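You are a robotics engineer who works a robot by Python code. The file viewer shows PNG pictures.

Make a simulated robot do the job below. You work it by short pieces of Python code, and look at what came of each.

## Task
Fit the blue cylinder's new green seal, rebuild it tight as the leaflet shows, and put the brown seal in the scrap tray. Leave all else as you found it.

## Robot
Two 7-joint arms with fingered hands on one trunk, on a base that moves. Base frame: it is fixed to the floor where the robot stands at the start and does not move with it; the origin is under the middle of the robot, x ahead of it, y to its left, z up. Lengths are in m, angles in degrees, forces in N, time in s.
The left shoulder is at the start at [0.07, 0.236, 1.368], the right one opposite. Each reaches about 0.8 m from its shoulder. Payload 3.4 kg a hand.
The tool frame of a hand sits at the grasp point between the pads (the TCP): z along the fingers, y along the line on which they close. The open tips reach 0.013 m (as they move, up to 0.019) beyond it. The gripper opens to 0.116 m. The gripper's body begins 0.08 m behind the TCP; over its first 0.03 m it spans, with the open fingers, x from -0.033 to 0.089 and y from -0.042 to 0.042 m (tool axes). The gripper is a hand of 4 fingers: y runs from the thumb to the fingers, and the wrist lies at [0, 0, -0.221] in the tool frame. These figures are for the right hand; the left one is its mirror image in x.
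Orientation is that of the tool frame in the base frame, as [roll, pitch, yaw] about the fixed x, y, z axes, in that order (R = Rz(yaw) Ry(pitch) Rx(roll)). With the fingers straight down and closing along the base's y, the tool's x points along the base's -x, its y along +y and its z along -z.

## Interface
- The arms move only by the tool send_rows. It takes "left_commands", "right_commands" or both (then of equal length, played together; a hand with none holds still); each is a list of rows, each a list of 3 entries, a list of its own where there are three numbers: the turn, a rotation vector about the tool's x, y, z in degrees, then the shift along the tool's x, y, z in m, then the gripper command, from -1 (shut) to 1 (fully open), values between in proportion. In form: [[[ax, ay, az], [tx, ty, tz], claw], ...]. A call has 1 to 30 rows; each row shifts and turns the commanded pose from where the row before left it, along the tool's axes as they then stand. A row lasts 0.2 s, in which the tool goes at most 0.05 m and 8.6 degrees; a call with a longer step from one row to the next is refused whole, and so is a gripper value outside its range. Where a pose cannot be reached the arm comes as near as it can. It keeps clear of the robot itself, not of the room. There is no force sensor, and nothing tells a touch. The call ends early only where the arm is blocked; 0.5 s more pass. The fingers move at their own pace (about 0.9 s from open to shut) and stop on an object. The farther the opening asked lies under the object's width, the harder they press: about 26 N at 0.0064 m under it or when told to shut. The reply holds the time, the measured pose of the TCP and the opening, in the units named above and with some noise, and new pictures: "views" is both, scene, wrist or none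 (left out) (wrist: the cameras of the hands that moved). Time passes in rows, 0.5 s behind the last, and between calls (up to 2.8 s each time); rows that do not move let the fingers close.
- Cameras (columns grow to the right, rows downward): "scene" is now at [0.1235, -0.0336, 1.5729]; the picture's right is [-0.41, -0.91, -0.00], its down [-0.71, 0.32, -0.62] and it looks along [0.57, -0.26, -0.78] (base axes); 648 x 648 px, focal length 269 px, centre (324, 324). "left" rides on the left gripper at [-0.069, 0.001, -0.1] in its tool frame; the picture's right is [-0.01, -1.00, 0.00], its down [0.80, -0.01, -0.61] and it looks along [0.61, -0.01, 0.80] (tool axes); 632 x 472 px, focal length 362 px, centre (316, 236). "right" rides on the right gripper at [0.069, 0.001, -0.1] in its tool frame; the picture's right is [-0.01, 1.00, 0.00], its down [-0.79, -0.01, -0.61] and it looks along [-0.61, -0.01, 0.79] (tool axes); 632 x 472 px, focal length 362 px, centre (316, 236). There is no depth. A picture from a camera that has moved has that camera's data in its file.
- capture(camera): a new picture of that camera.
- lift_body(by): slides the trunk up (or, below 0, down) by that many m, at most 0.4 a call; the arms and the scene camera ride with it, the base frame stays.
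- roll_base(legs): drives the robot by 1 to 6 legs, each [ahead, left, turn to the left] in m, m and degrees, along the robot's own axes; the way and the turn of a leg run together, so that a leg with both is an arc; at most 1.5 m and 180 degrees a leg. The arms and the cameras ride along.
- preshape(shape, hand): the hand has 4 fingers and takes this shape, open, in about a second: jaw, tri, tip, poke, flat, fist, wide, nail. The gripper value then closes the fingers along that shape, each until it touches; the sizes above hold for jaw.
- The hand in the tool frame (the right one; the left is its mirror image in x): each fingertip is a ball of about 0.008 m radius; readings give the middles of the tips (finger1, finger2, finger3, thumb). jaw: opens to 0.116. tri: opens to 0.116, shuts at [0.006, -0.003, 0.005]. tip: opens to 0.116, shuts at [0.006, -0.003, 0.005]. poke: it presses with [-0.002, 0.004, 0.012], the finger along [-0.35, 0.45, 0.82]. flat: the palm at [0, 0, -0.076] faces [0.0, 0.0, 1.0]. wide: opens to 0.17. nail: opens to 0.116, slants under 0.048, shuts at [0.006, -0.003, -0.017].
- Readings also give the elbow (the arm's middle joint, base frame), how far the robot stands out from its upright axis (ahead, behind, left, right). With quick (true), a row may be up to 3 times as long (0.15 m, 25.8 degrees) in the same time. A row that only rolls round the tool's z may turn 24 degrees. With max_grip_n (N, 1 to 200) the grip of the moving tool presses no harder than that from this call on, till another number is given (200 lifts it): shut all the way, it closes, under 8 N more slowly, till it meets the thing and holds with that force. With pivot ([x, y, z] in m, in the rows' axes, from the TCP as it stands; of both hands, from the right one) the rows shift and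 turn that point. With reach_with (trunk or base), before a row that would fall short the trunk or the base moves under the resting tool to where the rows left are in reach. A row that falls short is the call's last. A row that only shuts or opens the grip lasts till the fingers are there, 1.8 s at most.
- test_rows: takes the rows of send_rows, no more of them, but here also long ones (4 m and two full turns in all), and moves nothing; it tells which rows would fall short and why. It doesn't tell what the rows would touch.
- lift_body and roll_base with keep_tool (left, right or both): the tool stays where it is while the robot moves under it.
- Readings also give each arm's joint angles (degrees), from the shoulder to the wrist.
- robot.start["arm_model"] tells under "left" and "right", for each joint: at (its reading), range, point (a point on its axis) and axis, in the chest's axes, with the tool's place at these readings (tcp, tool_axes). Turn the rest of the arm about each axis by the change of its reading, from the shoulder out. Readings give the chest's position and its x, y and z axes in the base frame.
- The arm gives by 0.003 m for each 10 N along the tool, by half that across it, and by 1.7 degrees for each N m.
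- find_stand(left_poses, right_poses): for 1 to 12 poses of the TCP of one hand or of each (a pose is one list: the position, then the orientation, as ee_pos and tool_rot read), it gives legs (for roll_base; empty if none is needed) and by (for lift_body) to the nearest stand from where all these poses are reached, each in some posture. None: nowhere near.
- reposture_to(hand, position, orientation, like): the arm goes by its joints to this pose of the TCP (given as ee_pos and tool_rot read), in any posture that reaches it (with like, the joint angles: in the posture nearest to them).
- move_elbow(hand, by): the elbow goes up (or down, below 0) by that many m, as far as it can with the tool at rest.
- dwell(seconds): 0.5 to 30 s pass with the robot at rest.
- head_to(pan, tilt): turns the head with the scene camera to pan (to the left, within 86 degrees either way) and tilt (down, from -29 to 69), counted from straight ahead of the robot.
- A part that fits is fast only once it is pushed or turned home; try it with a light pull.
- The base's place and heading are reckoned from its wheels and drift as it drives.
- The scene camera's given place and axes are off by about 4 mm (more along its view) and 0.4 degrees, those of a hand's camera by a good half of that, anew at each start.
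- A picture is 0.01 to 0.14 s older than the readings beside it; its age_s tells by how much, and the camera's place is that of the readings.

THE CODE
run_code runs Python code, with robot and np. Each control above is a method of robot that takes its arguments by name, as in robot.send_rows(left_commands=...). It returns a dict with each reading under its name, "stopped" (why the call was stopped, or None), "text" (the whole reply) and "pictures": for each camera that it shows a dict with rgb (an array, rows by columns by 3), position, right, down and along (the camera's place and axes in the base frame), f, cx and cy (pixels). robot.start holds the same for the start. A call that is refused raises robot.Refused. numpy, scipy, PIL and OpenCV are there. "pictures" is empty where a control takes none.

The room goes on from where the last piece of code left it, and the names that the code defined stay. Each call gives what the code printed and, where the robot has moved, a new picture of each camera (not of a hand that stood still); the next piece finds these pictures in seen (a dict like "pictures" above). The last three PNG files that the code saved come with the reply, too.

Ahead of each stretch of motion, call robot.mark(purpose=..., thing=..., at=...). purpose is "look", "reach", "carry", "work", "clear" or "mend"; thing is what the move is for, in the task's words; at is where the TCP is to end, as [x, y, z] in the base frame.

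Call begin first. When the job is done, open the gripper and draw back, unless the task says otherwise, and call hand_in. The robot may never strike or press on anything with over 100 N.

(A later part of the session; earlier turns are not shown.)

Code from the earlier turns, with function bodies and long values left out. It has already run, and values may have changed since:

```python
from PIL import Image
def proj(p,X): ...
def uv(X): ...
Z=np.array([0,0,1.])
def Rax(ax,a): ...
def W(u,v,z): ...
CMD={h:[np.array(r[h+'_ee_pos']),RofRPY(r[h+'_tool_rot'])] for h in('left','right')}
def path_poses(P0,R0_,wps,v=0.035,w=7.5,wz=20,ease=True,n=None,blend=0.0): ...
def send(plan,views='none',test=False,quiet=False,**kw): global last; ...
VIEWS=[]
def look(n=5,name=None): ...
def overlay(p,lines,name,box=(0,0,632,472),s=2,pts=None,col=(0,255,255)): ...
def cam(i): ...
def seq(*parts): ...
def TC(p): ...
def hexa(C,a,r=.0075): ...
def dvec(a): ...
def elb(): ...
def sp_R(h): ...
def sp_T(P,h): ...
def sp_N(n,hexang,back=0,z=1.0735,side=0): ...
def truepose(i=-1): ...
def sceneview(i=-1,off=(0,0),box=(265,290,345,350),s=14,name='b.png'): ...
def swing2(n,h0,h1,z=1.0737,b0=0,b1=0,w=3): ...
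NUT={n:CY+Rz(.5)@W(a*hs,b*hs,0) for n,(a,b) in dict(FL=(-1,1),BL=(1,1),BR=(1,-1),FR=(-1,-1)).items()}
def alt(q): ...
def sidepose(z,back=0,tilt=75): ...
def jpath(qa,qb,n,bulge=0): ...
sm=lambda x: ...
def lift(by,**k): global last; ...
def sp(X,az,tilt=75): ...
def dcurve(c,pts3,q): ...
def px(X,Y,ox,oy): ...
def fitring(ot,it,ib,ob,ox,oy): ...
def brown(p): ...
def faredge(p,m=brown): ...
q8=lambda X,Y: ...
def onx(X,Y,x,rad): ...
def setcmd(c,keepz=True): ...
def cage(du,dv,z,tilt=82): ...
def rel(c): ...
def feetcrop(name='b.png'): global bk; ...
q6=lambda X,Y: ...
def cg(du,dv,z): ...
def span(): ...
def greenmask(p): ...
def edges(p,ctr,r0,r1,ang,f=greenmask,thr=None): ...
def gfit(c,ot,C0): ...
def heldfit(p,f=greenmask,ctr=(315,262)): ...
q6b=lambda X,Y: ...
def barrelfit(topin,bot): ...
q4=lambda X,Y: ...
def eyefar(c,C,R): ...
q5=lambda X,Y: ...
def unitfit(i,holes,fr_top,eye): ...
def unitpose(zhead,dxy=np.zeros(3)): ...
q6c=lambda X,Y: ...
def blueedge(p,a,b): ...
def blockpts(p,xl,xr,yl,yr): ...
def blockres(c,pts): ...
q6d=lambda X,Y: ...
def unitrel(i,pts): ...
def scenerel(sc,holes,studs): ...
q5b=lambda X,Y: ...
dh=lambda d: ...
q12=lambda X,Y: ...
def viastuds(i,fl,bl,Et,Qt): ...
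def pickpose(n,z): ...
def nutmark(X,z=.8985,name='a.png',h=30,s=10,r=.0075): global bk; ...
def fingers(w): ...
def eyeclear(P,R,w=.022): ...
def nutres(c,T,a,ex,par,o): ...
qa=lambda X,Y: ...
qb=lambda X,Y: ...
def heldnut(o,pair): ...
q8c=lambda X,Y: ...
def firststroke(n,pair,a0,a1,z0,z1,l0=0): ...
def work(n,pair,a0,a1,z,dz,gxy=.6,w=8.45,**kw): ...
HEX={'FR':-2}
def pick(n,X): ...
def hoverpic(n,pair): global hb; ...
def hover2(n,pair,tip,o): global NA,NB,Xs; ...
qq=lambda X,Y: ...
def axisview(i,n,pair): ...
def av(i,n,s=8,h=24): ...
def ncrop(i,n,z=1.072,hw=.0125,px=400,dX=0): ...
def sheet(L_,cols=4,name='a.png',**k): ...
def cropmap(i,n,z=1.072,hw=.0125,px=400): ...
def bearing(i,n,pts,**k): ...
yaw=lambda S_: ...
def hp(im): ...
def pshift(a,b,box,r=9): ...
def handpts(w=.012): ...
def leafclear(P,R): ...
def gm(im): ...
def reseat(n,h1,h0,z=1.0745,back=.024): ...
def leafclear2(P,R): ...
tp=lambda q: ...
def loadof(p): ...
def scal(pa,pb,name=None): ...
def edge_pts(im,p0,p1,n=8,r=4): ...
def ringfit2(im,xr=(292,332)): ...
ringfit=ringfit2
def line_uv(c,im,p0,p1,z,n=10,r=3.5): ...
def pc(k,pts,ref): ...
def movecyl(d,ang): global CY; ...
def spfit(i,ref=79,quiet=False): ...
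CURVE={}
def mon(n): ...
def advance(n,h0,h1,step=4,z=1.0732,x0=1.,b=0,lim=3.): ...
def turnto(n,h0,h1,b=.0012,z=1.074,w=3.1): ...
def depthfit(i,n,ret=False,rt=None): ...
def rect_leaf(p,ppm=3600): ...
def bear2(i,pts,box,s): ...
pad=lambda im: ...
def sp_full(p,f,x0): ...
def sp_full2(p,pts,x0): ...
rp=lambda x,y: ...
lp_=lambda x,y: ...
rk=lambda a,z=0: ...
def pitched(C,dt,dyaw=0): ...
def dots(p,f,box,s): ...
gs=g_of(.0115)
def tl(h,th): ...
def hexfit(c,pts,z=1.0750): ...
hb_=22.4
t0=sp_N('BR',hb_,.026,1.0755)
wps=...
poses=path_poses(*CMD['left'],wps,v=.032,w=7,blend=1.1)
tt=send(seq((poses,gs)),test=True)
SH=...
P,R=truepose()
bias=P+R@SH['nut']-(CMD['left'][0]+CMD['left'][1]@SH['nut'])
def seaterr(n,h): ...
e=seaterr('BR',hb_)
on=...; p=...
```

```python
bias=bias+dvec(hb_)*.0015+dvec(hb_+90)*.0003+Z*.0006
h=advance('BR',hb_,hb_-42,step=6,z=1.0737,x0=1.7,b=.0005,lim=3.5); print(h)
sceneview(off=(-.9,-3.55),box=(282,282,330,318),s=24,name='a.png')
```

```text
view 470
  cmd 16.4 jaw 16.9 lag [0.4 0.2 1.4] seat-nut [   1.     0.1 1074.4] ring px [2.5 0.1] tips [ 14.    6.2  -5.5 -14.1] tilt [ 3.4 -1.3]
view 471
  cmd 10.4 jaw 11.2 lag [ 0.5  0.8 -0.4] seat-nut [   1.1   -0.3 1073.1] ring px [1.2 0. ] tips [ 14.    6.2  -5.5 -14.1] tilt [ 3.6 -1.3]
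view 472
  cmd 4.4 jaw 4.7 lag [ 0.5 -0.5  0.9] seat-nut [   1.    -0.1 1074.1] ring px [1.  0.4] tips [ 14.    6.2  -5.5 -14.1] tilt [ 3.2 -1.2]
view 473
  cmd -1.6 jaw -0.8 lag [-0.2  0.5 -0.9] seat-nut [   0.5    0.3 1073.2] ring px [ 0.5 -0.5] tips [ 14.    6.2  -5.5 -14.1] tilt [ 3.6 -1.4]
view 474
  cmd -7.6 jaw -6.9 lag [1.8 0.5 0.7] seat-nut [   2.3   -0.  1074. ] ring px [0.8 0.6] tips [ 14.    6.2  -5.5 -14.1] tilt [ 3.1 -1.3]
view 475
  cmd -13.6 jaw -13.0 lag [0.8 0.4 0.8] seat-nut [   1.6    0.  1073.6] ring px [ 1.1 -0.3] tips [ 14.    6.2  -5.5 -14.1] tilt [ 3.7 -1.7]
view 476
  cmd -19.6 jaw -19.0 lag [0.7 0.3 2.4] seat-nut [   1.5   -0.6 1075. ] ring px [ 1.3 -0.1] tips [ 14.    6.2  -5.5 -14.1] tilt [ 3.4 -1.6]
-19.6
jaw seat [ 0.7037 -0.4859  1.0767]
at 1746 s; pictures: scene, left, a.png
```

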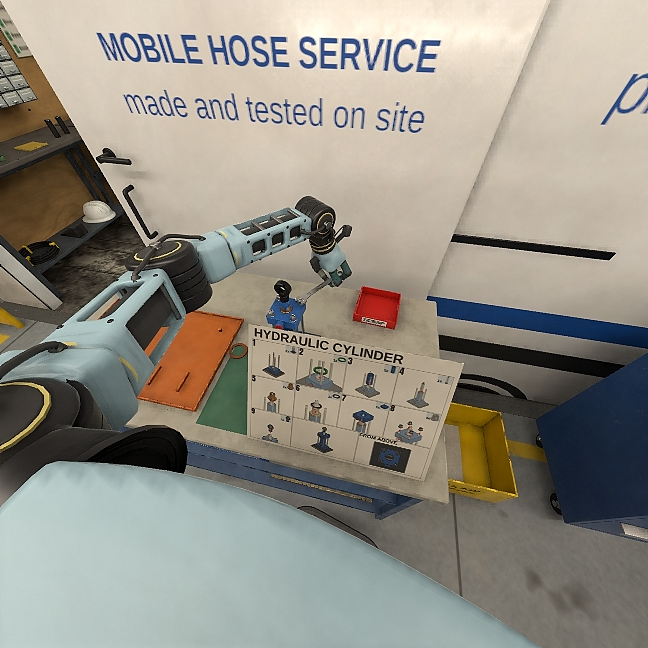

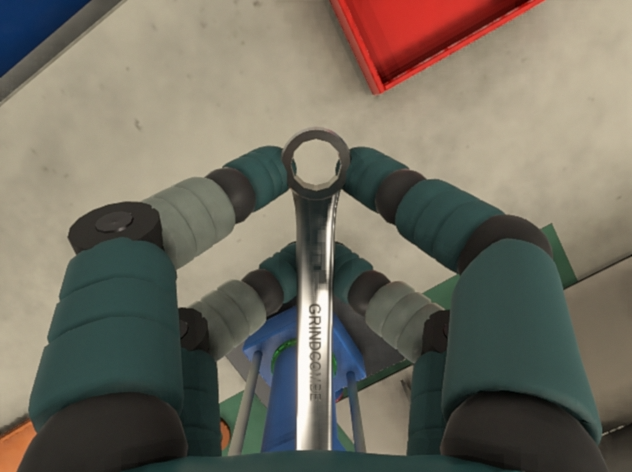

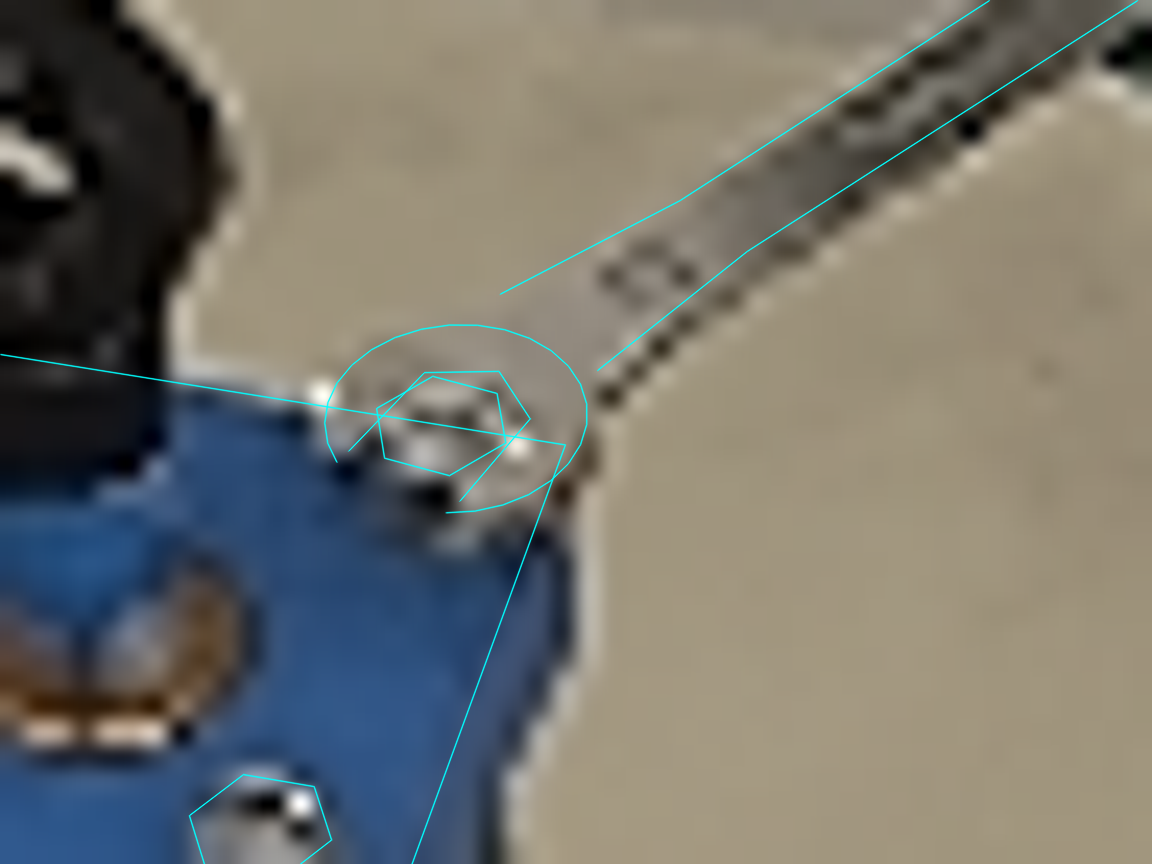

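```python
bias=bias+Z*.0012
h=advance('BR',h,h-48,step=6,z=1.0737,x0=1.4,b=.0003,lim=3.5); print(h)
sceneview(off=(-.9,-3.55),box=(282,282,340,330),s=20,name='a.png')
```

```text
view 477
  cmd -25.6 jaw -25.3 lag [ 1.  -0.5  0.5] seat-nut [   1.8    0.5 1074. ] ring px [ 1.8 -1. ] tips [ 14.    6.2  -5.5 -14.1] tilt [ 3.7 -1.9]
view 478
  cmd -31.6 jaw -31.7 lag [ 1.2 -1.5 -0.3] seat-nut [   1.8   -0.9 1073.8] ring px [ 1.3 -0.5] tips [ 14.    6.2  -5.5 -14.1] tilt [ 3.3 -1.5]
view 479
  cmd -37.6 jaw -37.4 lag [ 1.4 -0.9 -0.5] seat-nut [   1.8   -0.5 1073.3] ring px [1.3 0.5] tips [ 14.    6.2  -5.5 -14.1] tilt [ 3.1 -1.2]
view 480
  cmd -43.6 jaw -43.1 lag [ 1.5 -0.  -1.3] seat-nut [   2.1   -0.4 1073.6] ring px [ 1.3 -0.1] tips [ 14.    6.2  -5.5 -14.1] tilt [ 3.2 -1.5]
view 481
  cmd -49.6 jaw -49.3 lag [ 0.8 -0.4 -1.1] seat-nut [   1.2   -0.2 1074. ] ring px [1.6 0.3] tips [ 14.    6.2  -5.5 -14.1] tilt [ 3.2 -1.2]
view 482
  cmd -55.6 jaw -54.9 lag [ 1.4  0.4 -1.9] seat-nut [   1.8   -0.3 1073.4] ring px [0.9 0.5] tips [ 14.    6.2  -5.5 -14.1] tilt [ 3.2 -1.3]
view 483
  cmd -61.6 jaw -60.6 lag [ 1.7  1.1 -2.4] seat-nut [   2.1    0.3 1072.7] ring px [0.6 0.5] tips [ 14.    6.2  -5.5 -14.1] tilt [ 3.2 -1.3]
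view 484
  cmd -67.6 jaw -66.9 lag [ 1.2  0.5 -0.9] seat-nut [   1.7    0.3 1073.6] ring px [0.8 0.2] tips [ 14.    6.2  -5.5 -14.1] tilt [ 3.4 -1.5]
-67.6
jaw seat [ 0.7029 -0.4859  1.0735]
at 1754 s; pictures: scene, left, a.png
```

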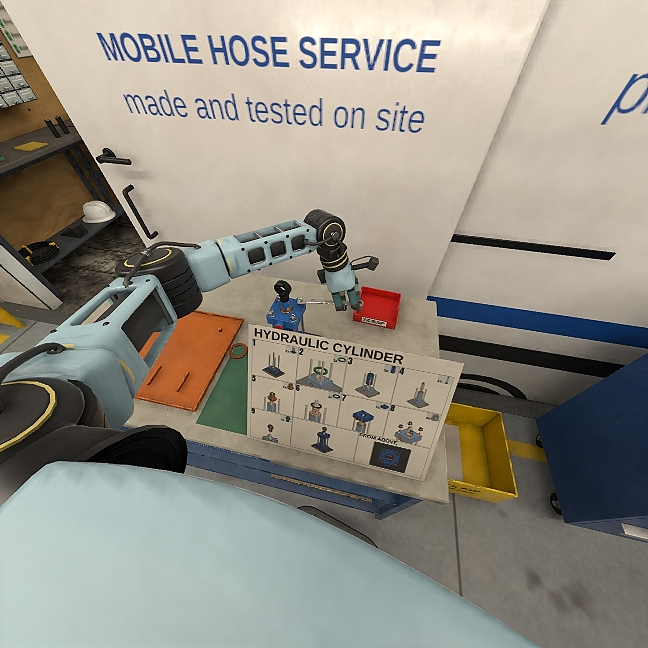

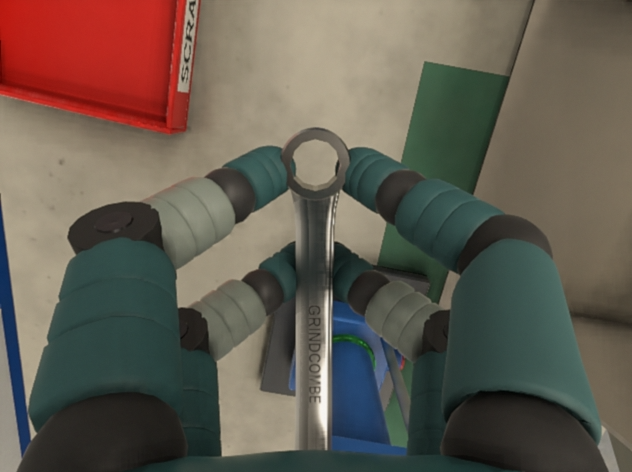

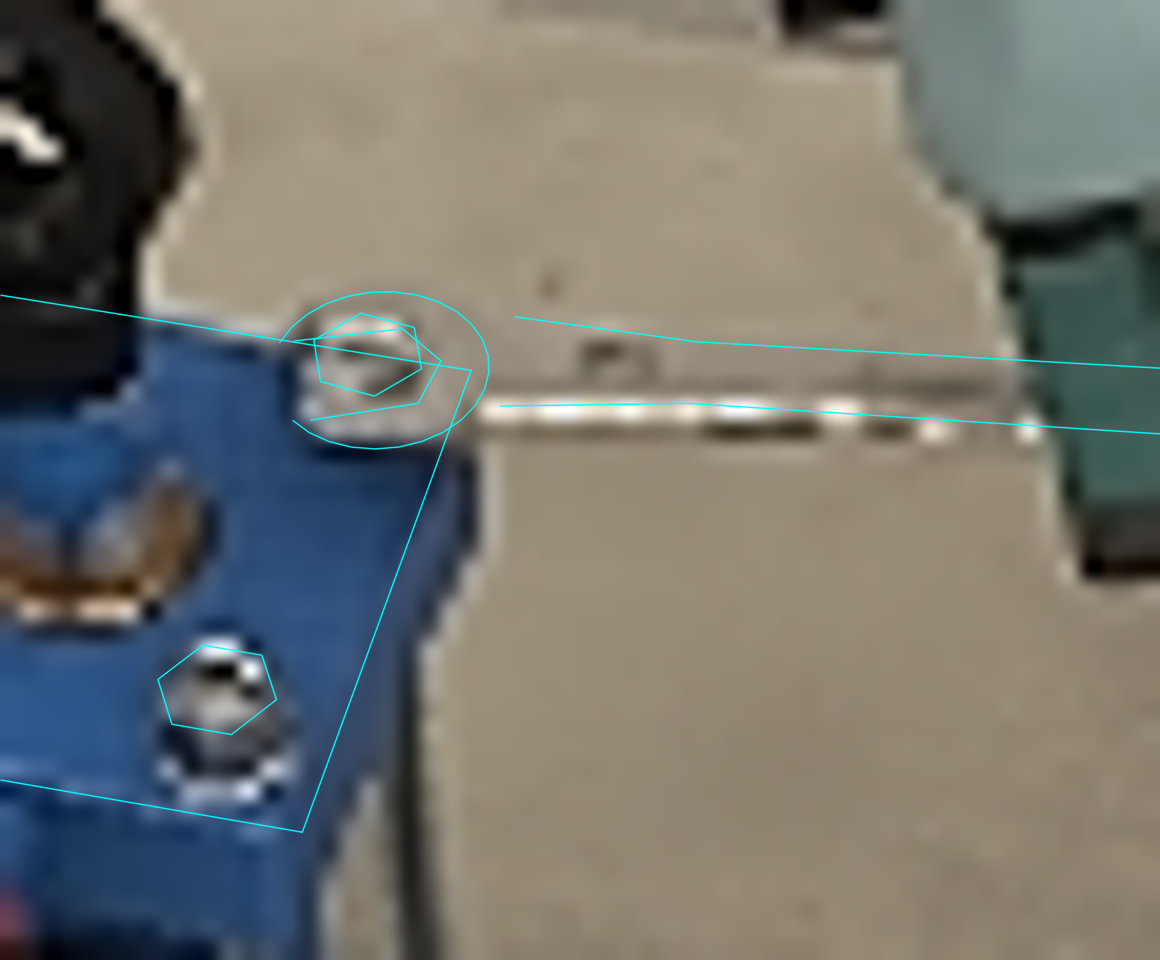

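```python
print([(a,leafclear2(*sp_N('BR',a))) for a in(-80,-90,-98,-105,-112)])
tt=send(seq((swing2('BR',h,-104,w=6),gs)),test=True)
if 'every row' in tt['text']:
    h=advance('BR',h,-97.6,step=6,z=1.0737,x0=1.2,b=0,lim=3.5); print(h); elb()
```

```text
[(-80, (89, [-0.019, -0.04, -0.041, 0.011])), (-90, (67, [-0.019, -0.04, -0.041, 0.011])), (-98, (51, [-0.019, -0.04, -0.041, 0.011])), (-105, (39, [-0.019, -0.04, -0.041, 0.011])), (-112, (28, [-0.019, -0.04, -0.041, 0.011]))]
every row is in reach
left fingertips at the last pose, as now bent (base frame): [[0.496, -0.75, 1.065], [0.514, -0.717, 1.056], [0.505, -0.709, 1.057], [0.476, -0.731, 1.065]]
view 485
  cmd -73.6 jaw -72.7 lag [ 1.9  0.8 -0.8] seat-nut [   1.9    0.2 1073.7] ring px [0.4 0.7] tips [ 14.    6.2  -5.5 -14.1] tilt [ 3.5 -1.3]
view 486
  cmd -79.6 jaw -78.7 lag [ 1.3  0.8 -0.9] seat-nut [   1.5   -0.2 1073.6] ring px [-0.2  0.4] tips [ 14.    6.2  -5.5 -14.1] tilt [ 3.5 -1.4]
view 487
  cmd -85.6 jaw -85.2 lag [ 2.  -0.6 -0.8] seat-nut [   2.    -0.5 1073.9] ring px [0.  0.6] tips [ 14.    6.2  -5.5 -14.1] tilt [ 3.7 -1.4]
view 488
  cmd -91.6 jaw -90.6 lag [ 2.2  0.8 -1.3] seat-nut [   2.5   -0.3 1073.3] ring px [-0.2  0.2] tips [ 14.    6.2  -5.5 -14.1] tilt [ 3.6 -1.7]
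view 489
  cmd -97.6 jaw -96.0 lag [ 1.8  2.3 -0.8] seat-nut [   2.2    0.9 1073.8] ring px [-1.  -0.3] tips [ 14.    6.2  -5.5 -13. ] tilt [ 3.5 -2. ]
-97.6
elbow [ 0.475 -0.322  1.292] wrist [ 0.687 -0.542  1.274] forearm-leaflet 0.138
at 1759 s; pictures: scene, left
```

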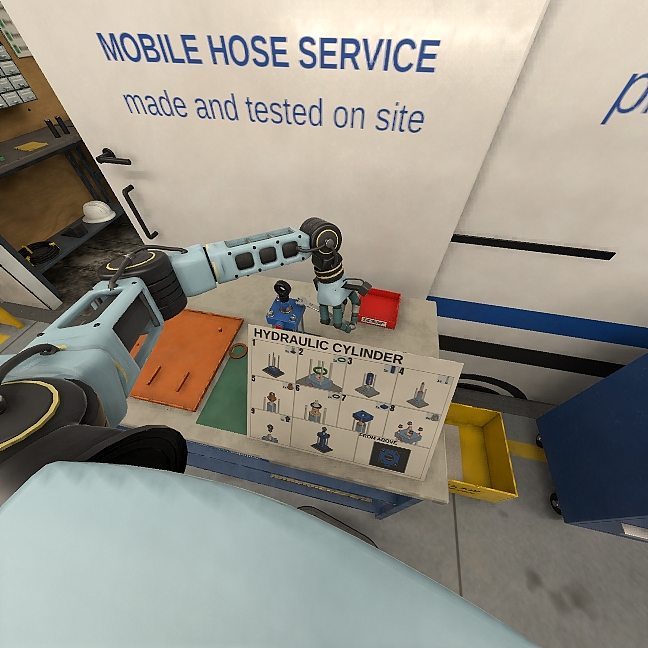

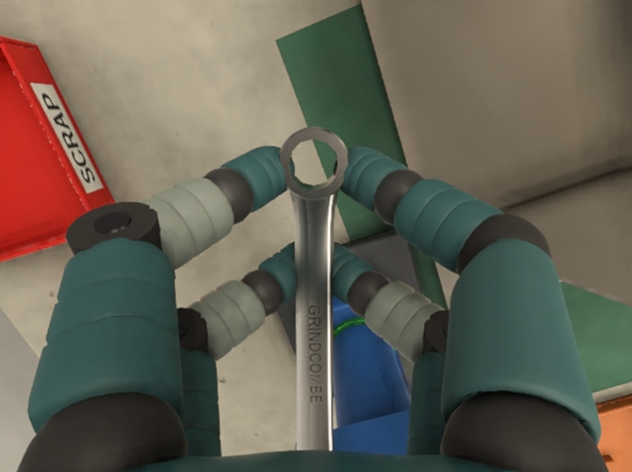

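```python
tt=send(seq((swing2('BR',h,-110,w=4),gs)),test=True)
if 'every row' in tt['text']:
    for h2 in(-101,-104,-107,-110):
        p=turnto('BR',h,h2,b=-.0003,z=1.0737); h=h2
        if p['S']['px'][0]<-4 or p['lag']>4: break
```

```text
every row is in reach
left fingertips at the last pose, as now bent (base frame): [[0.484, -0.74, 1.066], [0.505, -0.709, 1.057], [0.497, -0.7, 1.057], [0.466, -0.72, 1.066]]
view 490
  cmd -101.0 jaw -99.9 lag [ 2.   1.1 -1.5] seat-nut [   1.8   -0.  1073.6] ring px [-1.   0.5] tips [ 14.    6.2  -5.8 -13. ] tilt [ 3.5 -2. ]
view 491
  cmd -104.0 jaw -103.0 lag [ 2.9  0.8 -2.2] seat-nut [   2.6   -0.5 1072.7] ring px [-0.8  0.9] tips [ 14.    6.2  -5.8 -13. ] tilt [ 3.7 -1.8]
view 492
  cmd -107.0 jaw -105.0 lag [ 2.7  3.  -1.6] seat-nut [   2.5    0.4 1072.9] ring px [-2.6  0.7] tips [ 14.7   4.7  -5.8 -12.8] tilt [ 4.4 -2.8]
view 493
  cmd -110.0 jaw -105.3 lag [ 1.8  6.8 -0.3] seat-nut [   2.4    0.7 1073.8] ring px [-13.8  -0.7] tips [ 17.9   5.7  -4.4 -10.5] tilt [ 5.8 -3.8]
at 1763 s; pictures: scene, left
```

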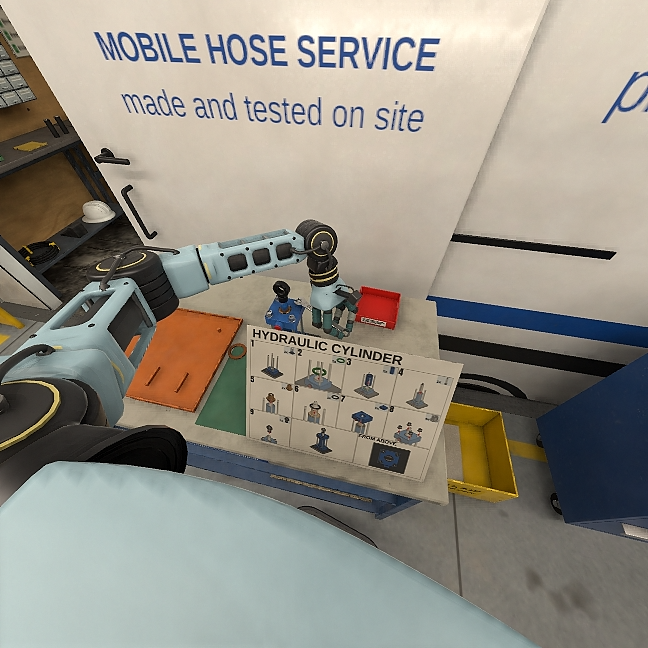

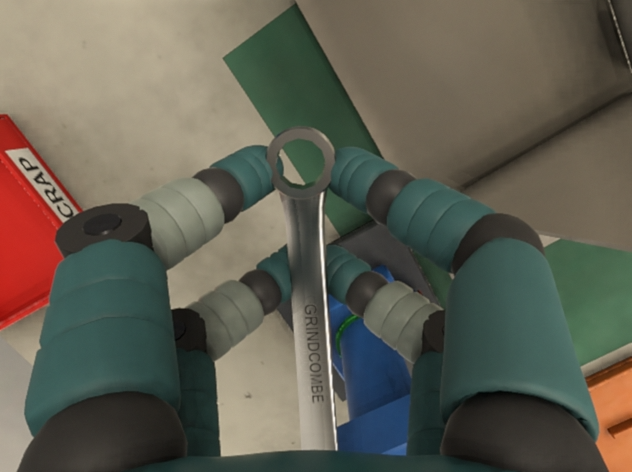

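```python
send(seq((swing2('BR',h,-104,z=1.0737,b0=-.0003,b1=-.0003,w=3.5),gs)),quiet=True); p=mon('BR'); h=-104; HEX['BR']=-105.2
scal(VIEWS[484],VIEWS[-1])
for n_,idx in CURVE.items(): print(n_,idx)
```

```text
view 494
  cmd -104.0 jaw -103.1 lag [ 1.2  0.9 -0.7] seat-nut [   1.5   -0.5 1073.5] ring px [ 0.1 -1. ] tips [ 14.6   5.7  -5.7 -13.7] tilt [ 2.6 -1.6]
static [[-0.05, -0.24], [-0.09, -0.23], [0.21, 0.07], [0.02, 0.07]]
eye [-0.05  0.07] head [-0.3   0.89] gland [-0.16  0.2 ] 
BL [424, 425, 426, 427, 428, 429, 430, 431, 432, 433, 434, 435, 436, 437, 438, 439, 440, 441, 442, 443, 444, 445, 446, 447, 448, 449, 450]
BR [451, 452, 466, 467, 468, 469, 470, 471, 472, 473, 474, 475, 476, 477, 478, 479, 480, 481, 482, 483, 484, 485, 486, 487, 488, 489, 490, 491, 492, 493, 494]
at 1765 s; pictures: scene, left
```

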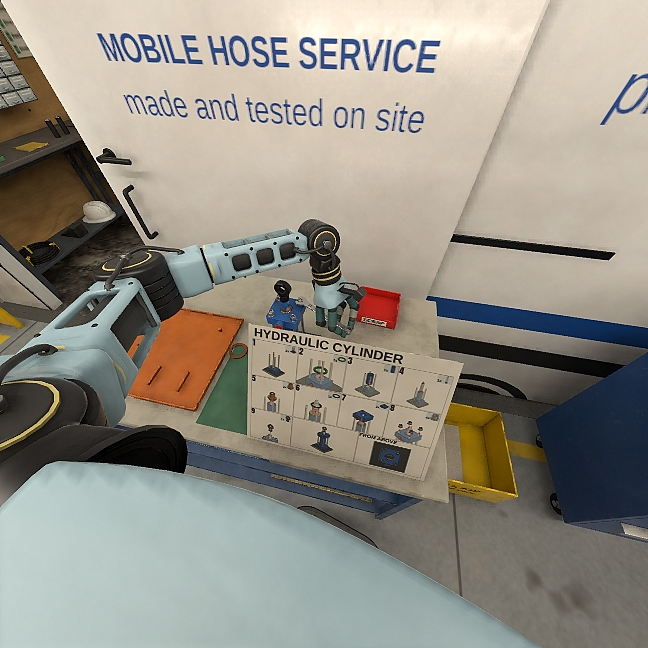

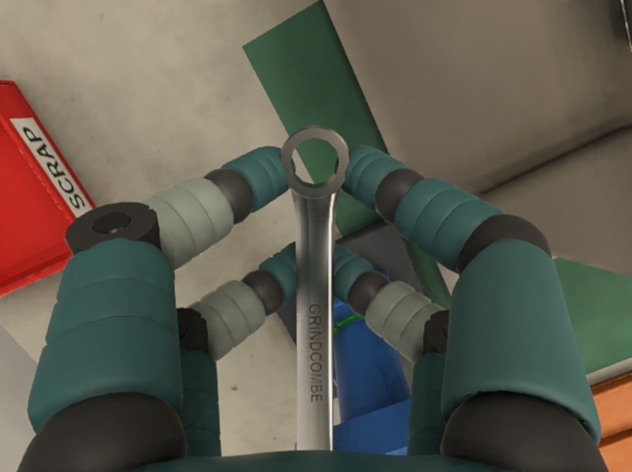

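```python
def sp_Xp(X,h,up):
    R=Rax(np.cross(-dvec(h),Z),up)@sp_R(h); return (np.array(X)-R@SH['nut'],R)
def wproj(pose,X): P,R=pose; return proj(TC(VIEWS[-1]),R.T@(X-P))
hv=sp_Xp(W(.678,-.512,1.140),-75,13); print(uv(hv[0]),uv(hv[1][:,2]),{n:wproj(hv,NUT[n]+Z*1.0755).round() for n in NUT},leafclear2(*hv),eyeclear(*hv,.012))
P0,R0c=CMD['left']; a=path_poses(P0,R0c,[(P0+dvec(-104.5)*.024+Z*.001,R0c)],n=3,ease=False)
b=path_poses(*a[-1],[sp_Xp(W(.692,-.516,1.10),-103,5),hv],v=.025,w=7.5,blend=.7)
print([uv(P+R@SH['nut']).round(3).tolist() for P,R in a+b],[leafclear2(*q)[0] for q in a+b])
tt=send(seq((a+b,gs)),test=True)
```

```text
[ 0.7146 -0.6303  1.1026] [ 0.024  -0.0979 -0.9949] {'FL': array([326., 469.]), 'BL': array([245., 455.]), 'BR': array([266., 407.]), 'FR': array([356., 425.])} (107, [0.019, -0.04, -0.041, 0.011]) 126.8
[[0.701, -0.492, 1.074], [0.699, -0.5, 1.074], [0.697, -0.508, 1.075], [0.696, -0.509, 1.079], [0.695, -0.511, 1.088], [0.692, -0.514, 1.099], [0.689, -0.512, 1.109], [0.685, -0.51, 1.118], [0.682, -0.51, 1.128], [0.679, -0.511, 1.136], [0.678, -0.512, 1.14]] [39, 37, 35, 40, 49, 61, 73, 85, 94, 103, 107]
every row is in reach
left fingertips at the last pose, as now bent (base frame): [[0.576, -0.788, 1.1], [0.565, -0.751, 1.099], [0.553, -0.752, 1.099], [0.548, -0.79, 1.099]]
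at 1765 s; pictures: scene
```

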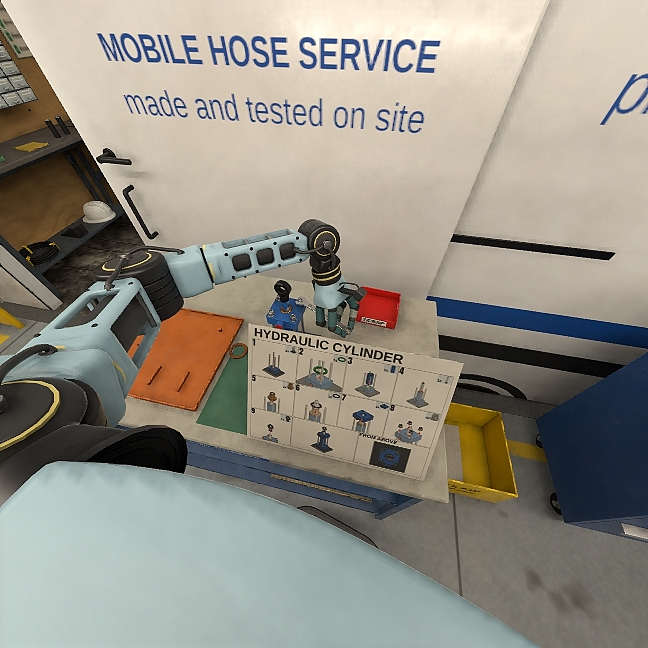

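```python
robot.mark(purpose='reach',thing='front-right flange nut, with the spanner',at=[float(x) for x in sp_N('FR',-30)[0]])
send(seq((a+b,gs)),quiet=True); p=look(8); i=len(VIEWS)-1; SH=spfit(i); p['load']=20; c=cam(i)
overlay(p,[],'a.png',(240,370,390,460),9)
for n in('FR','BR'): depthfit(i,n,rt=3.1)
```

```text
view 495
495 [] ring [1.49 0.24 0.49] rot [-0.  0. -0.] seat [118.4  -1.2 -52.5]
495 FR ang 59 centre [ 0.6448 -0.4806] bearing 57.9 r 6.26 depth 1.24 tip r 3.1 side -0.1 score 0.35
495 BR ang 57 centre [ 0.7027 -0.4831] bearing 19.4 r 6.3 depth 1.54 tip r 3.1 side -0.09 score 0.38
at 1768 s; pictures: scene, left, a.png
```

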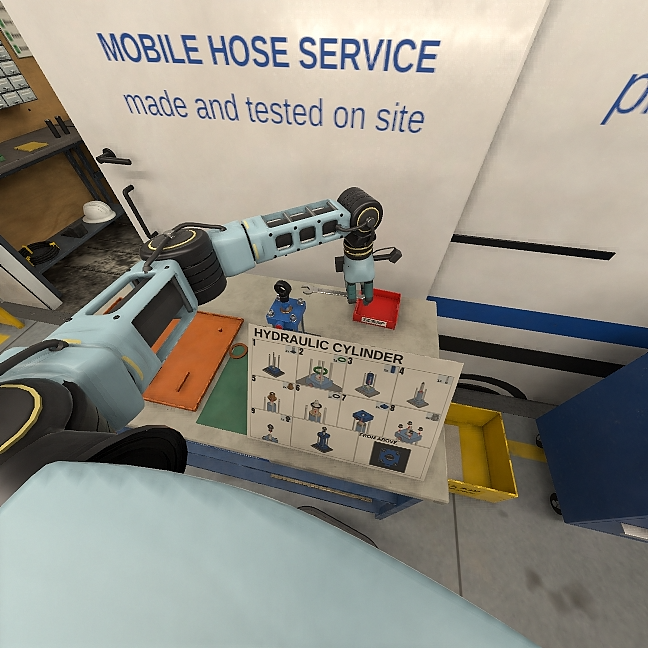

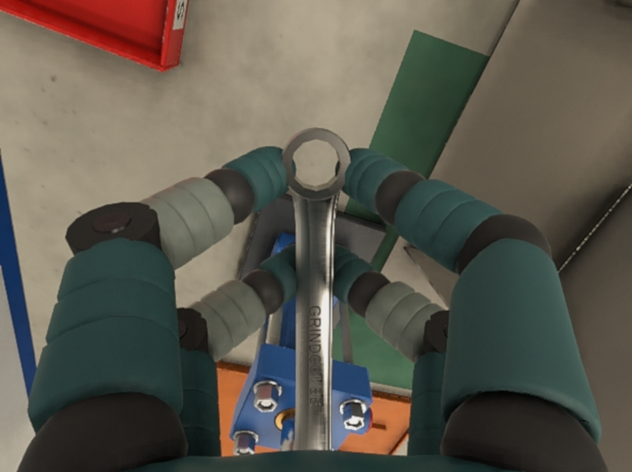

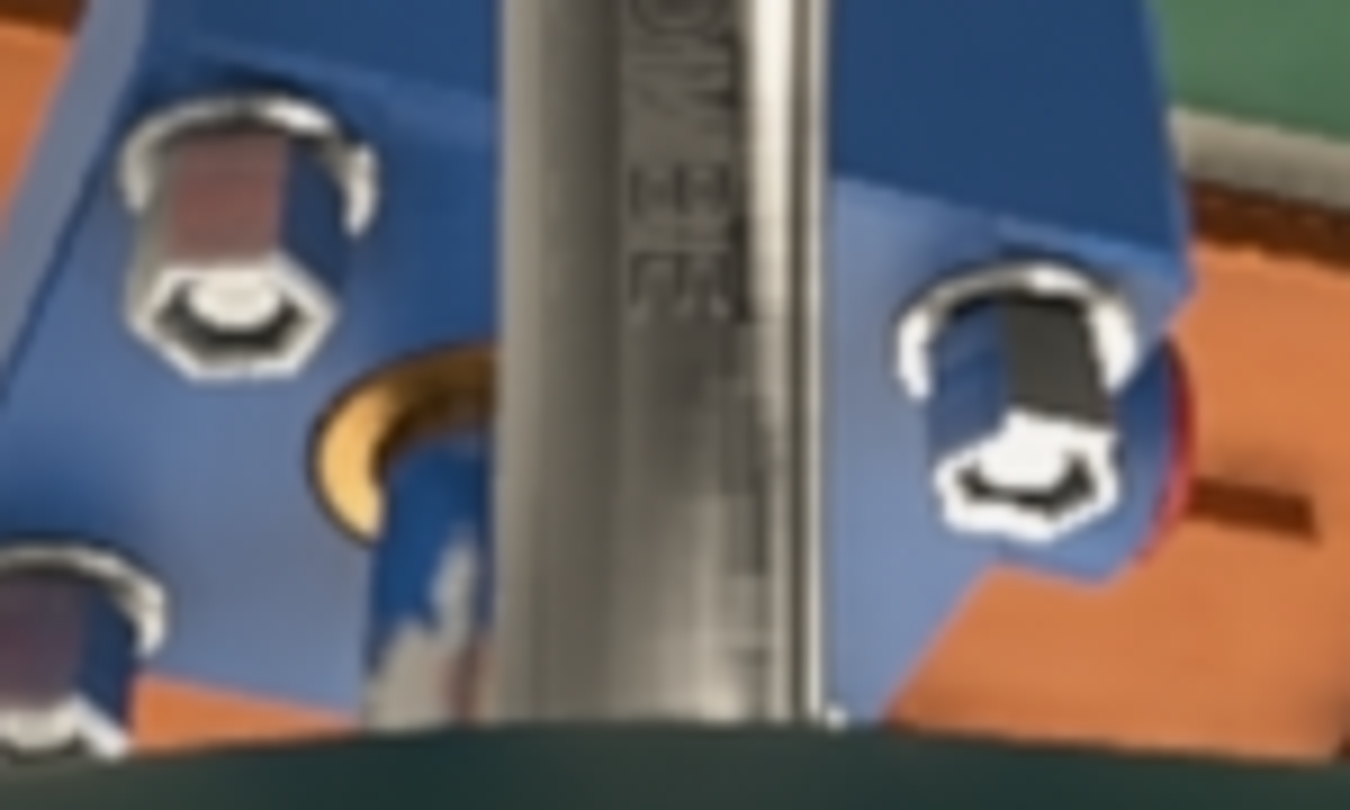

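```python
SH=spfit(494); _=spfit(466); _=spfit(467)
hexfit(c,[(240+x/9,370+y/9) for x,y in [(1012,408),(1115,430),(1118,500),(1040,543),(945,525),(935,462)]])
hexfit(c,[(240+x/9,370+y/9) for x,y in [(165,265),(278,252),(338,308),(290,372),(187,380),(128,322)]])
ln=[proj(c,hexa(W(.6448,-.4806,z),57.9)) for z in(1.075,1.066)]
overlay(c,ln,'a.png',(335,392,375,436),20)
```

```text
494 [('GR', [3.1, -2.8], 0.68), ('IN', [3.6, -3.2], 0.78), ('CO', [4.0, -3.7], 0.85), ('BE', [4.8, -4.4], 0.76)] ring [ 0.06 -0.98  0.1 ] rot [-0.13 -1.24 -1.19] seat [119.1  -3.8 -49.2]
466 [('IN', [4.0, -1.8], 0.83), ('CO', [4.3, -2.4], 0.79), ('BE', [4.9, -3.0], 0.75)] ring [1.75 0.58 0.26] rot [-0.08 -1.11 -0.88] seat [119.4  -3.5 -49.7]
467 [('GR', [3.0, -1.4], 0.59), ('IN', [3.3, -1.8], 0.81), ('CO', [3.6, -2.4], 0.75), ('BE', [3.9, -3.1], 0.77)] ring [1.74 0.81 0.27] rot [-0.12 -1.17 -0.63] seat [119.5  -2.9 -49.6]
centre [ 0.6447 -0.4804] corner bearing 58.8 r 7.9 rms 0.54
centre [ 0.7029 -0.4829] corner bearing 20.6 r 7.5 rms 0.39
at 1768 s; pictures: a.png
```

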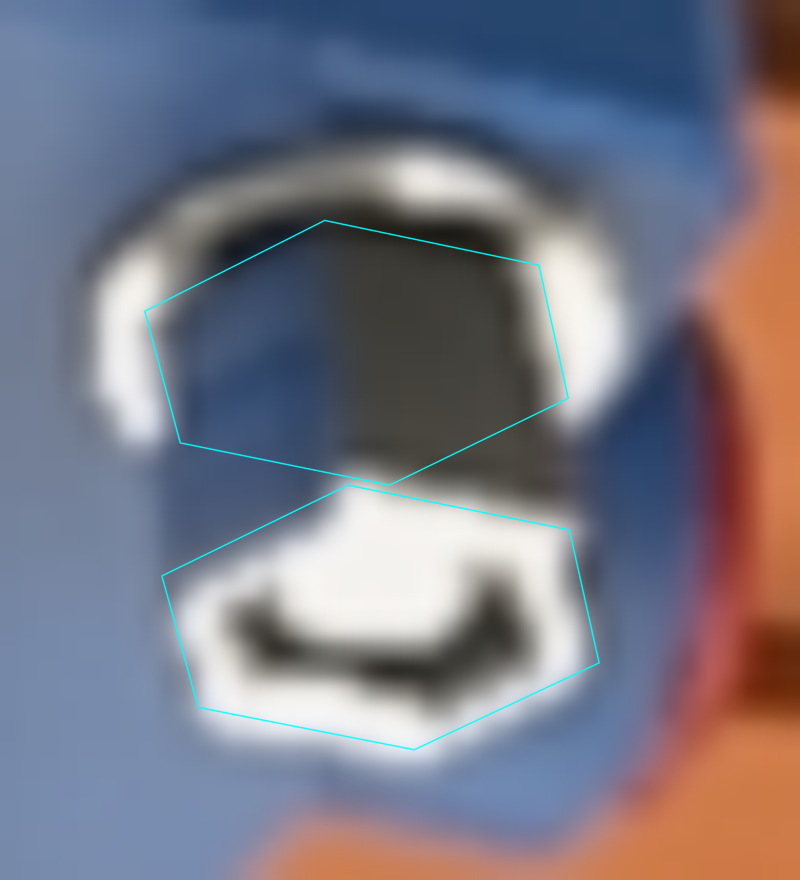

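```python
HEX['FR']=58; HEX['BR']=19.8; NUT['FR']=W(.645,-.481,0); NUT['BR']=W(.703,-.4837,0); SH=spfit(466); hf_=-62
print([(a,leafclear2(*sp_N('FR',a))[0],leafclear2(*sp_N('FR',a,.024))[0]) for a in(-62,-75,-80,-85,-90,-95)])
t0=sp_N('FR',hf_,.024,1.0745)
b=path_poses(*CMD['left'],[sp_N('FR',hf_,.030,1.095,side=.003),t0],v=.018,w=5,blend=.7); print([uv(P+R@SH['nut']).round(3).tolist() for P,R in b],[leafclear2(*q)[0] for q in b])
tt=send(seq((b+[sp_N('FR',hf_,0)]+swing2('FR',hf_,-90,w=6),gs)),test=True)
if 'every row' in tt['text']:
    send(seq((b+b[-1:],gs)),quiet=True); p=mon('FR'); spfit(len(VIEWS)-1); print(seaterr('FR',hf_)); sceneview(off=(-.9,-3.55),box=(280,298,330,330),s=24,name='a.png')
```

```text
466 [('IN', [4.0, -1.8], 0.83), ('CO', [4.3, -2.4], 0.79), ('BE', [4.9, -3.0], 0.75)] ring [1.75 0.58 0.26] rot [-0.08 -1.11 -0.88] seat [119.4  -3.5 -49.7]
[(-62, 63, 74), (-75, 40, 47), (-80, 31, 35), (-85, 20, 22), (-90, 10, 10), (-95, 0, -2)]
[[0.675, -0.511, 1.134], [0.671, -0.509, 1.122], [0.666, -0.508, 1.107], [0.661, -0.506, 1.092], [0.657, -0.504, 1.081], [0.656, -0.503, 1.075]] [104, 97, 90, 82, 77, 74]
every row is in reach
left fingertips at the last pose, as now bent (base frame): [[0.473, -0.75, 1.067], [0.481, -0.713, 1.057], [0.471, -0.709, 1.057], [0.448, -0.737, 1.066]]
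view 496
  cmd -62.0 jaw -59.7 lag [ 0.8  0.  -1.1] seat-nut [  24.1    5.9 1075.2] ring px [0.6 0.7] tips [ 14.6   4.5  -5.7 -13.7] tilt [ 2.9 -1.4]
496 [('GR', [2.8, -0.9], 0.49), ('IN', [2.9, -1.1], 0.51), ('CO', [3.1, -1.3], 0.54)] ring [ 0.65  0.73 -0.14] rot [ 0.06 -0.76 -0.83] seat [119.2  -3.  -50.6]
[24.8 -0.5]
jaw seat [ 0.6556 -0.5033  1.0743]
at 1770 s; pictures: scene, left, a.png
```

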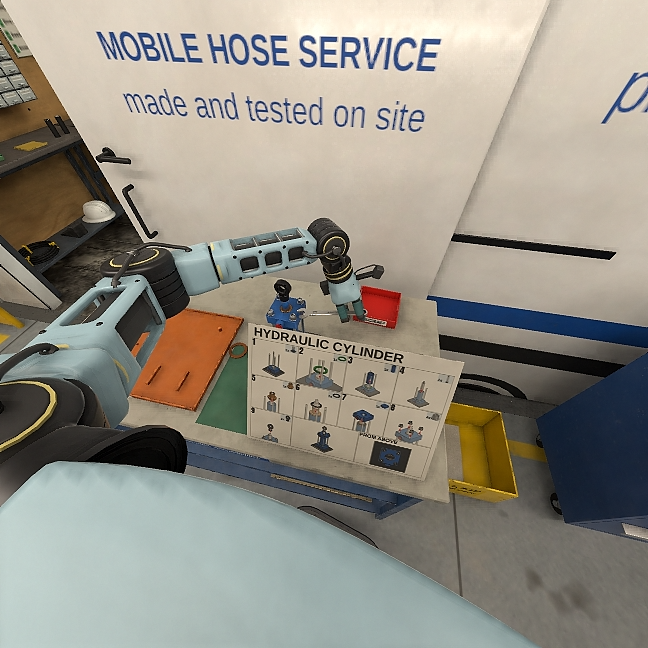

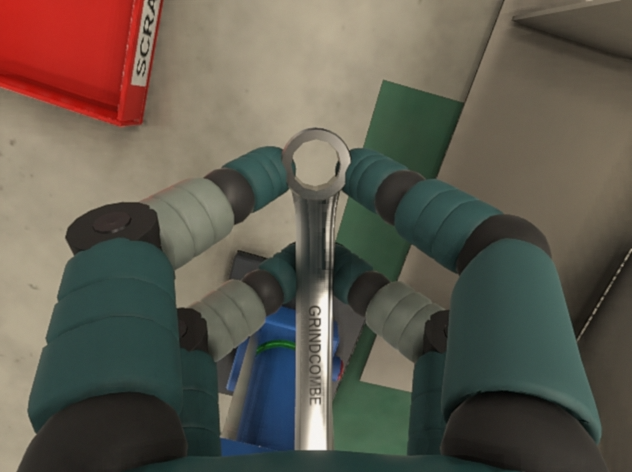

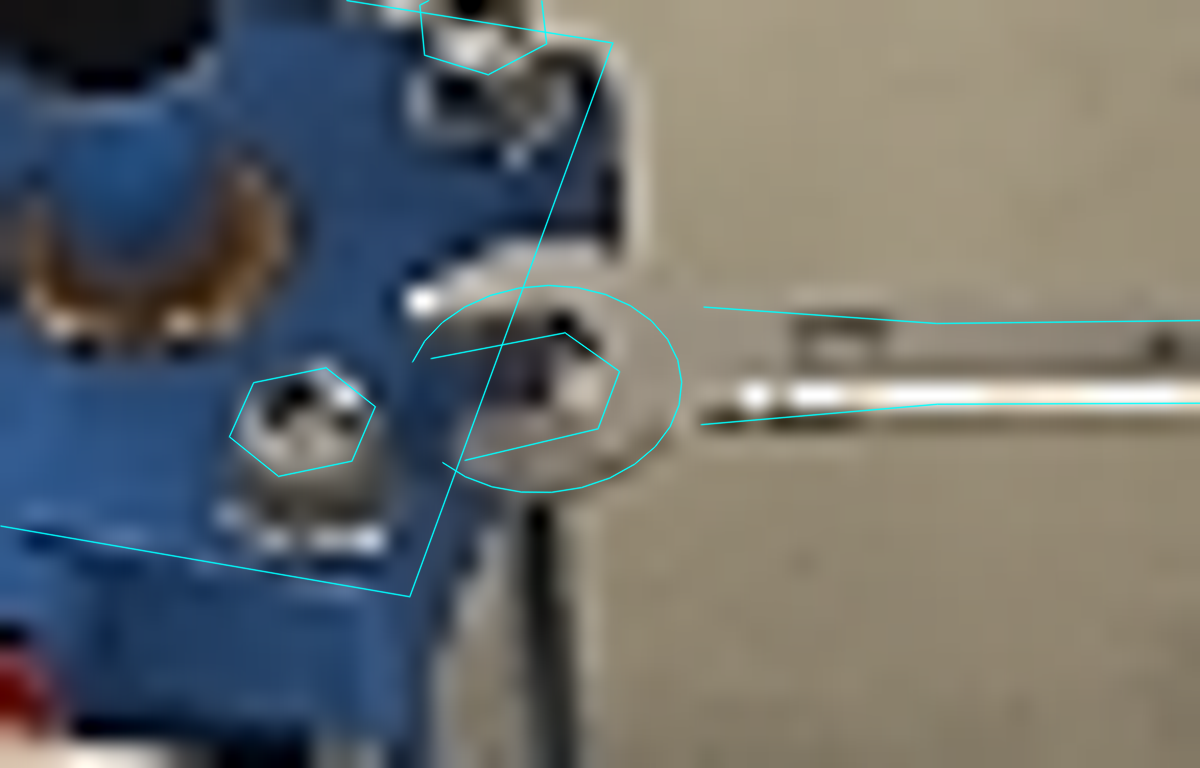

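```python
Image.fromarray(np.hstack([overlay(VIEWS[k],[],None,(290,295,340,455),6) for k in(79,465,466,484,495,496)])).save('a.png')
a_=hp(VIEWS[484]['rgb'])
for k in(465,466,469,476,483,494,495,496):
    b_=hp(VIEWS[k]['rgb']); print(k,[(d.round(1).tolist(),round(float(s),2)) for d,s in[pshift(a_,b_,bx,r=9) for bx in((307,303,323,330),(307,325,323,352),(307,348,323,375),(308,376,324,406))]],ringfit(VIEWS[k]['rgb']).round(1))
```

```text
465 [([-7.3, -3.9], 0.42), ([1.9, 1.7], 0.51), ([2.0, 2.0], 0.48), ([9.0, -7.2], 0.49)] [315.3 165.3  25.2]
466 [([1.5, 0.0], 0.59), ([1.4, 0.1], 0.76), ([1.6, 0.0], 0.77), ([1.9, 0.0], 0.84)] [316.5 165.2  25.6]
469 [([0.2, 0.0], 0.64), ([0.1, 0.1], 0.78), ([0.1, 0.0], 0.8), ([0.2, 0.0], 0.85)] [316.3 165.1  25.7]
476 [([-7.8, -6.8], 0.47), ([0.4, -1.5], 0.51), ([0.5, -2.0], 0.52), ([7.6, 9.0], 0.59)] [316.  164.5  25.7]
483 [([0.6, 0.5], 0.77), ([0.5, 0.7], 0.8), ([0.8, 0.8], 0.93), ([0.9, 0.9], 0.87)] [315.3 165.1  25.8]
494 [([0.9, -1.3], 0.73), ([1.0, -1.2], 0.79), ([1.0, -1.3], 0.69), ([8.0, 7.8], 0.65)] [314.8 163.6  25.4]
495 [([0.2, 0.7], 0.48), ([0.1, 0.9], 0.59), ([2.9, 9.0], 0.61), ([3.1, 4.0], 0.66)] [316.2 164.8  25.8]
496 [([0.3, 0.6], 0.59), ([0.0, 0.9], 0.73), ([0.4, 1.0], 0.85), ([0.5, 1.3], 0.67)] [315.3 165.3  25.2]
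at 1770 s; pictures: a.png
```

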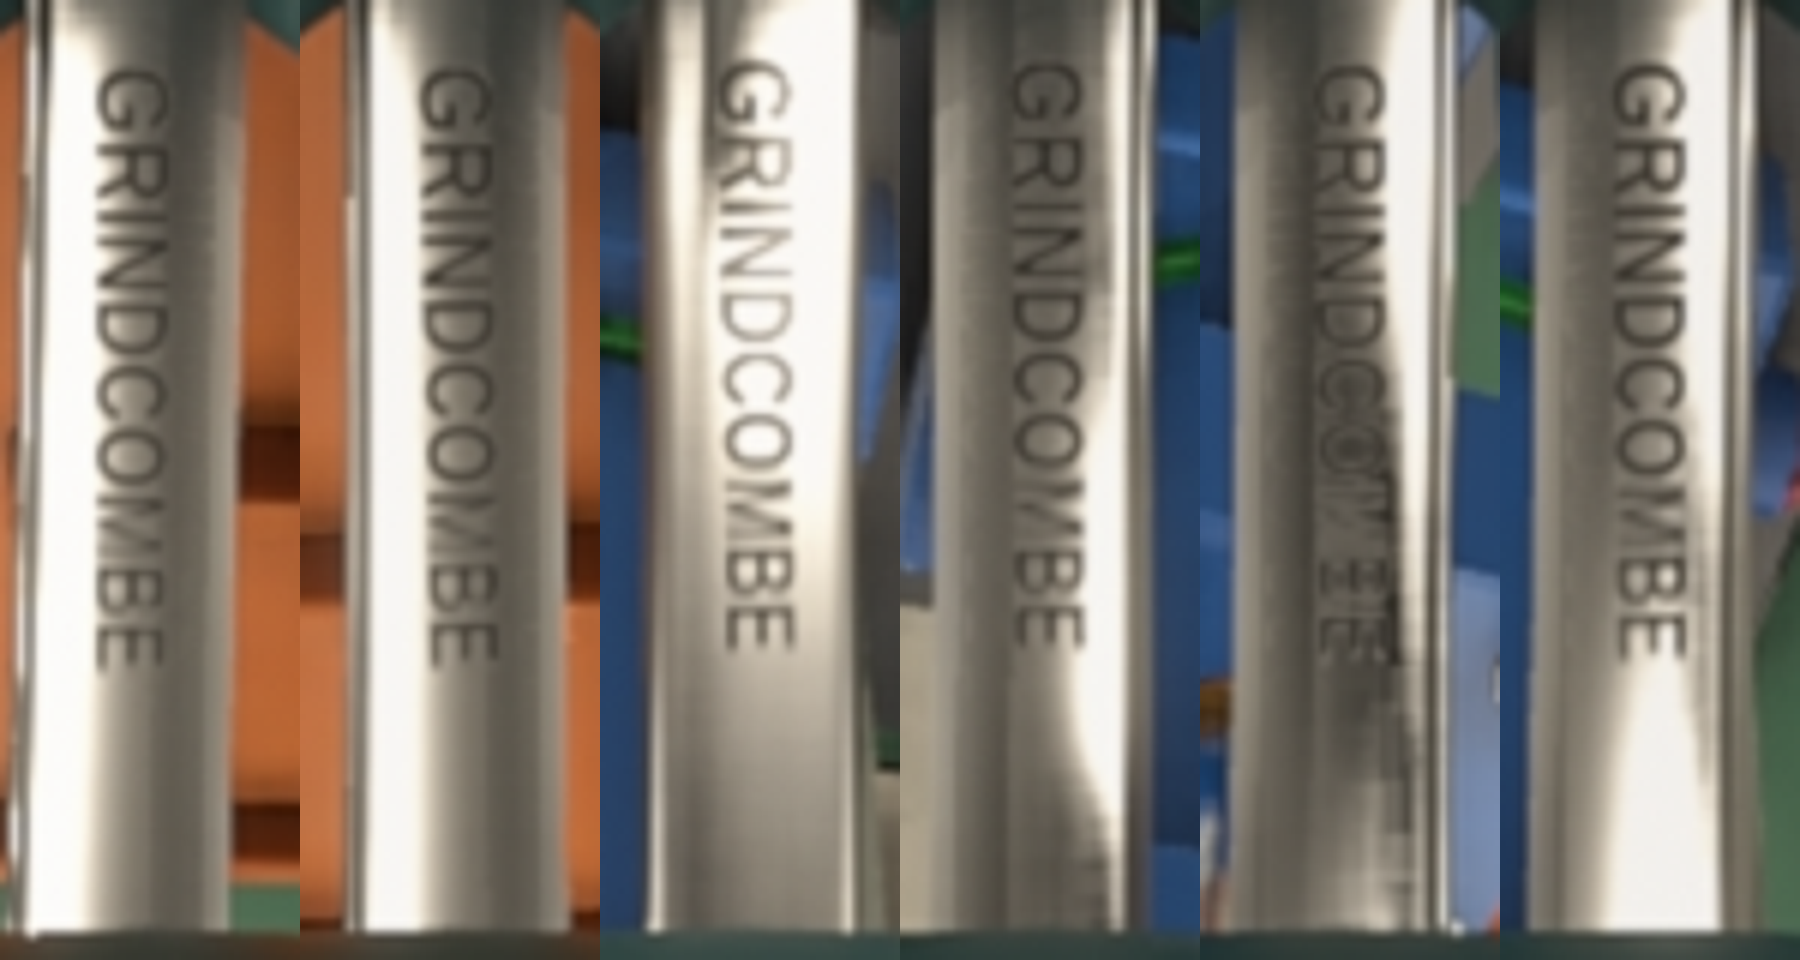

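```python
SH=spfit(496); P,R=truepose(); bias=P+R@SH['nut']-(CMD['left'][0]+CMD['left'][1]@SH['nut']); print(uv(bias)*1000)
robot.mark(purpose='work',thing='tighten the front-right flange nut with the spanner',at=[float(x) for x in sp_N('FR',-84)[0]])
zf=1.0727
on=path_poses(*CMD['left'],[sp_N('FR',hf_,.019,zf,side=-.0003),sp_N('FR',hf_,.0115,zf,side=-.0003)],v=.005)
send(seq((on,gs)),quiet=True); p=mon('FR'); print(seaterr('FR',hf_)); sceneview(off=(-.9,-3.55),box=(280,298,330,330),s=24,name='a.png')
```

```text
496 [('GR', [2.8, -0.9], 0.49), ('IN', [2.9, -1.1], 0.51), ('CO', [3.1, -1.3], 0.54)] ring [ 0.65  0.73 -0.14] rot [ 0.06 -0.76 -0.83] seat [119.2  -3.  -50.6]
[-0.0675 -0.3846 -0.2282]
view 497
  cmd -62.0 jaw -60.4 lag [-0.3  1.2 -0. ] seat-nut [  11.1    2.6 1074.6] ring px [0.9 0.6] tips [ 14.6   4.5  -5.7 -13.7] tilt [ 2.8 -1.3]
[11.4 -0.4]
jaw seat [ 0.6506 -0.4911  1.0746]
at 1771 s; pictures: scene, left, a.png
```

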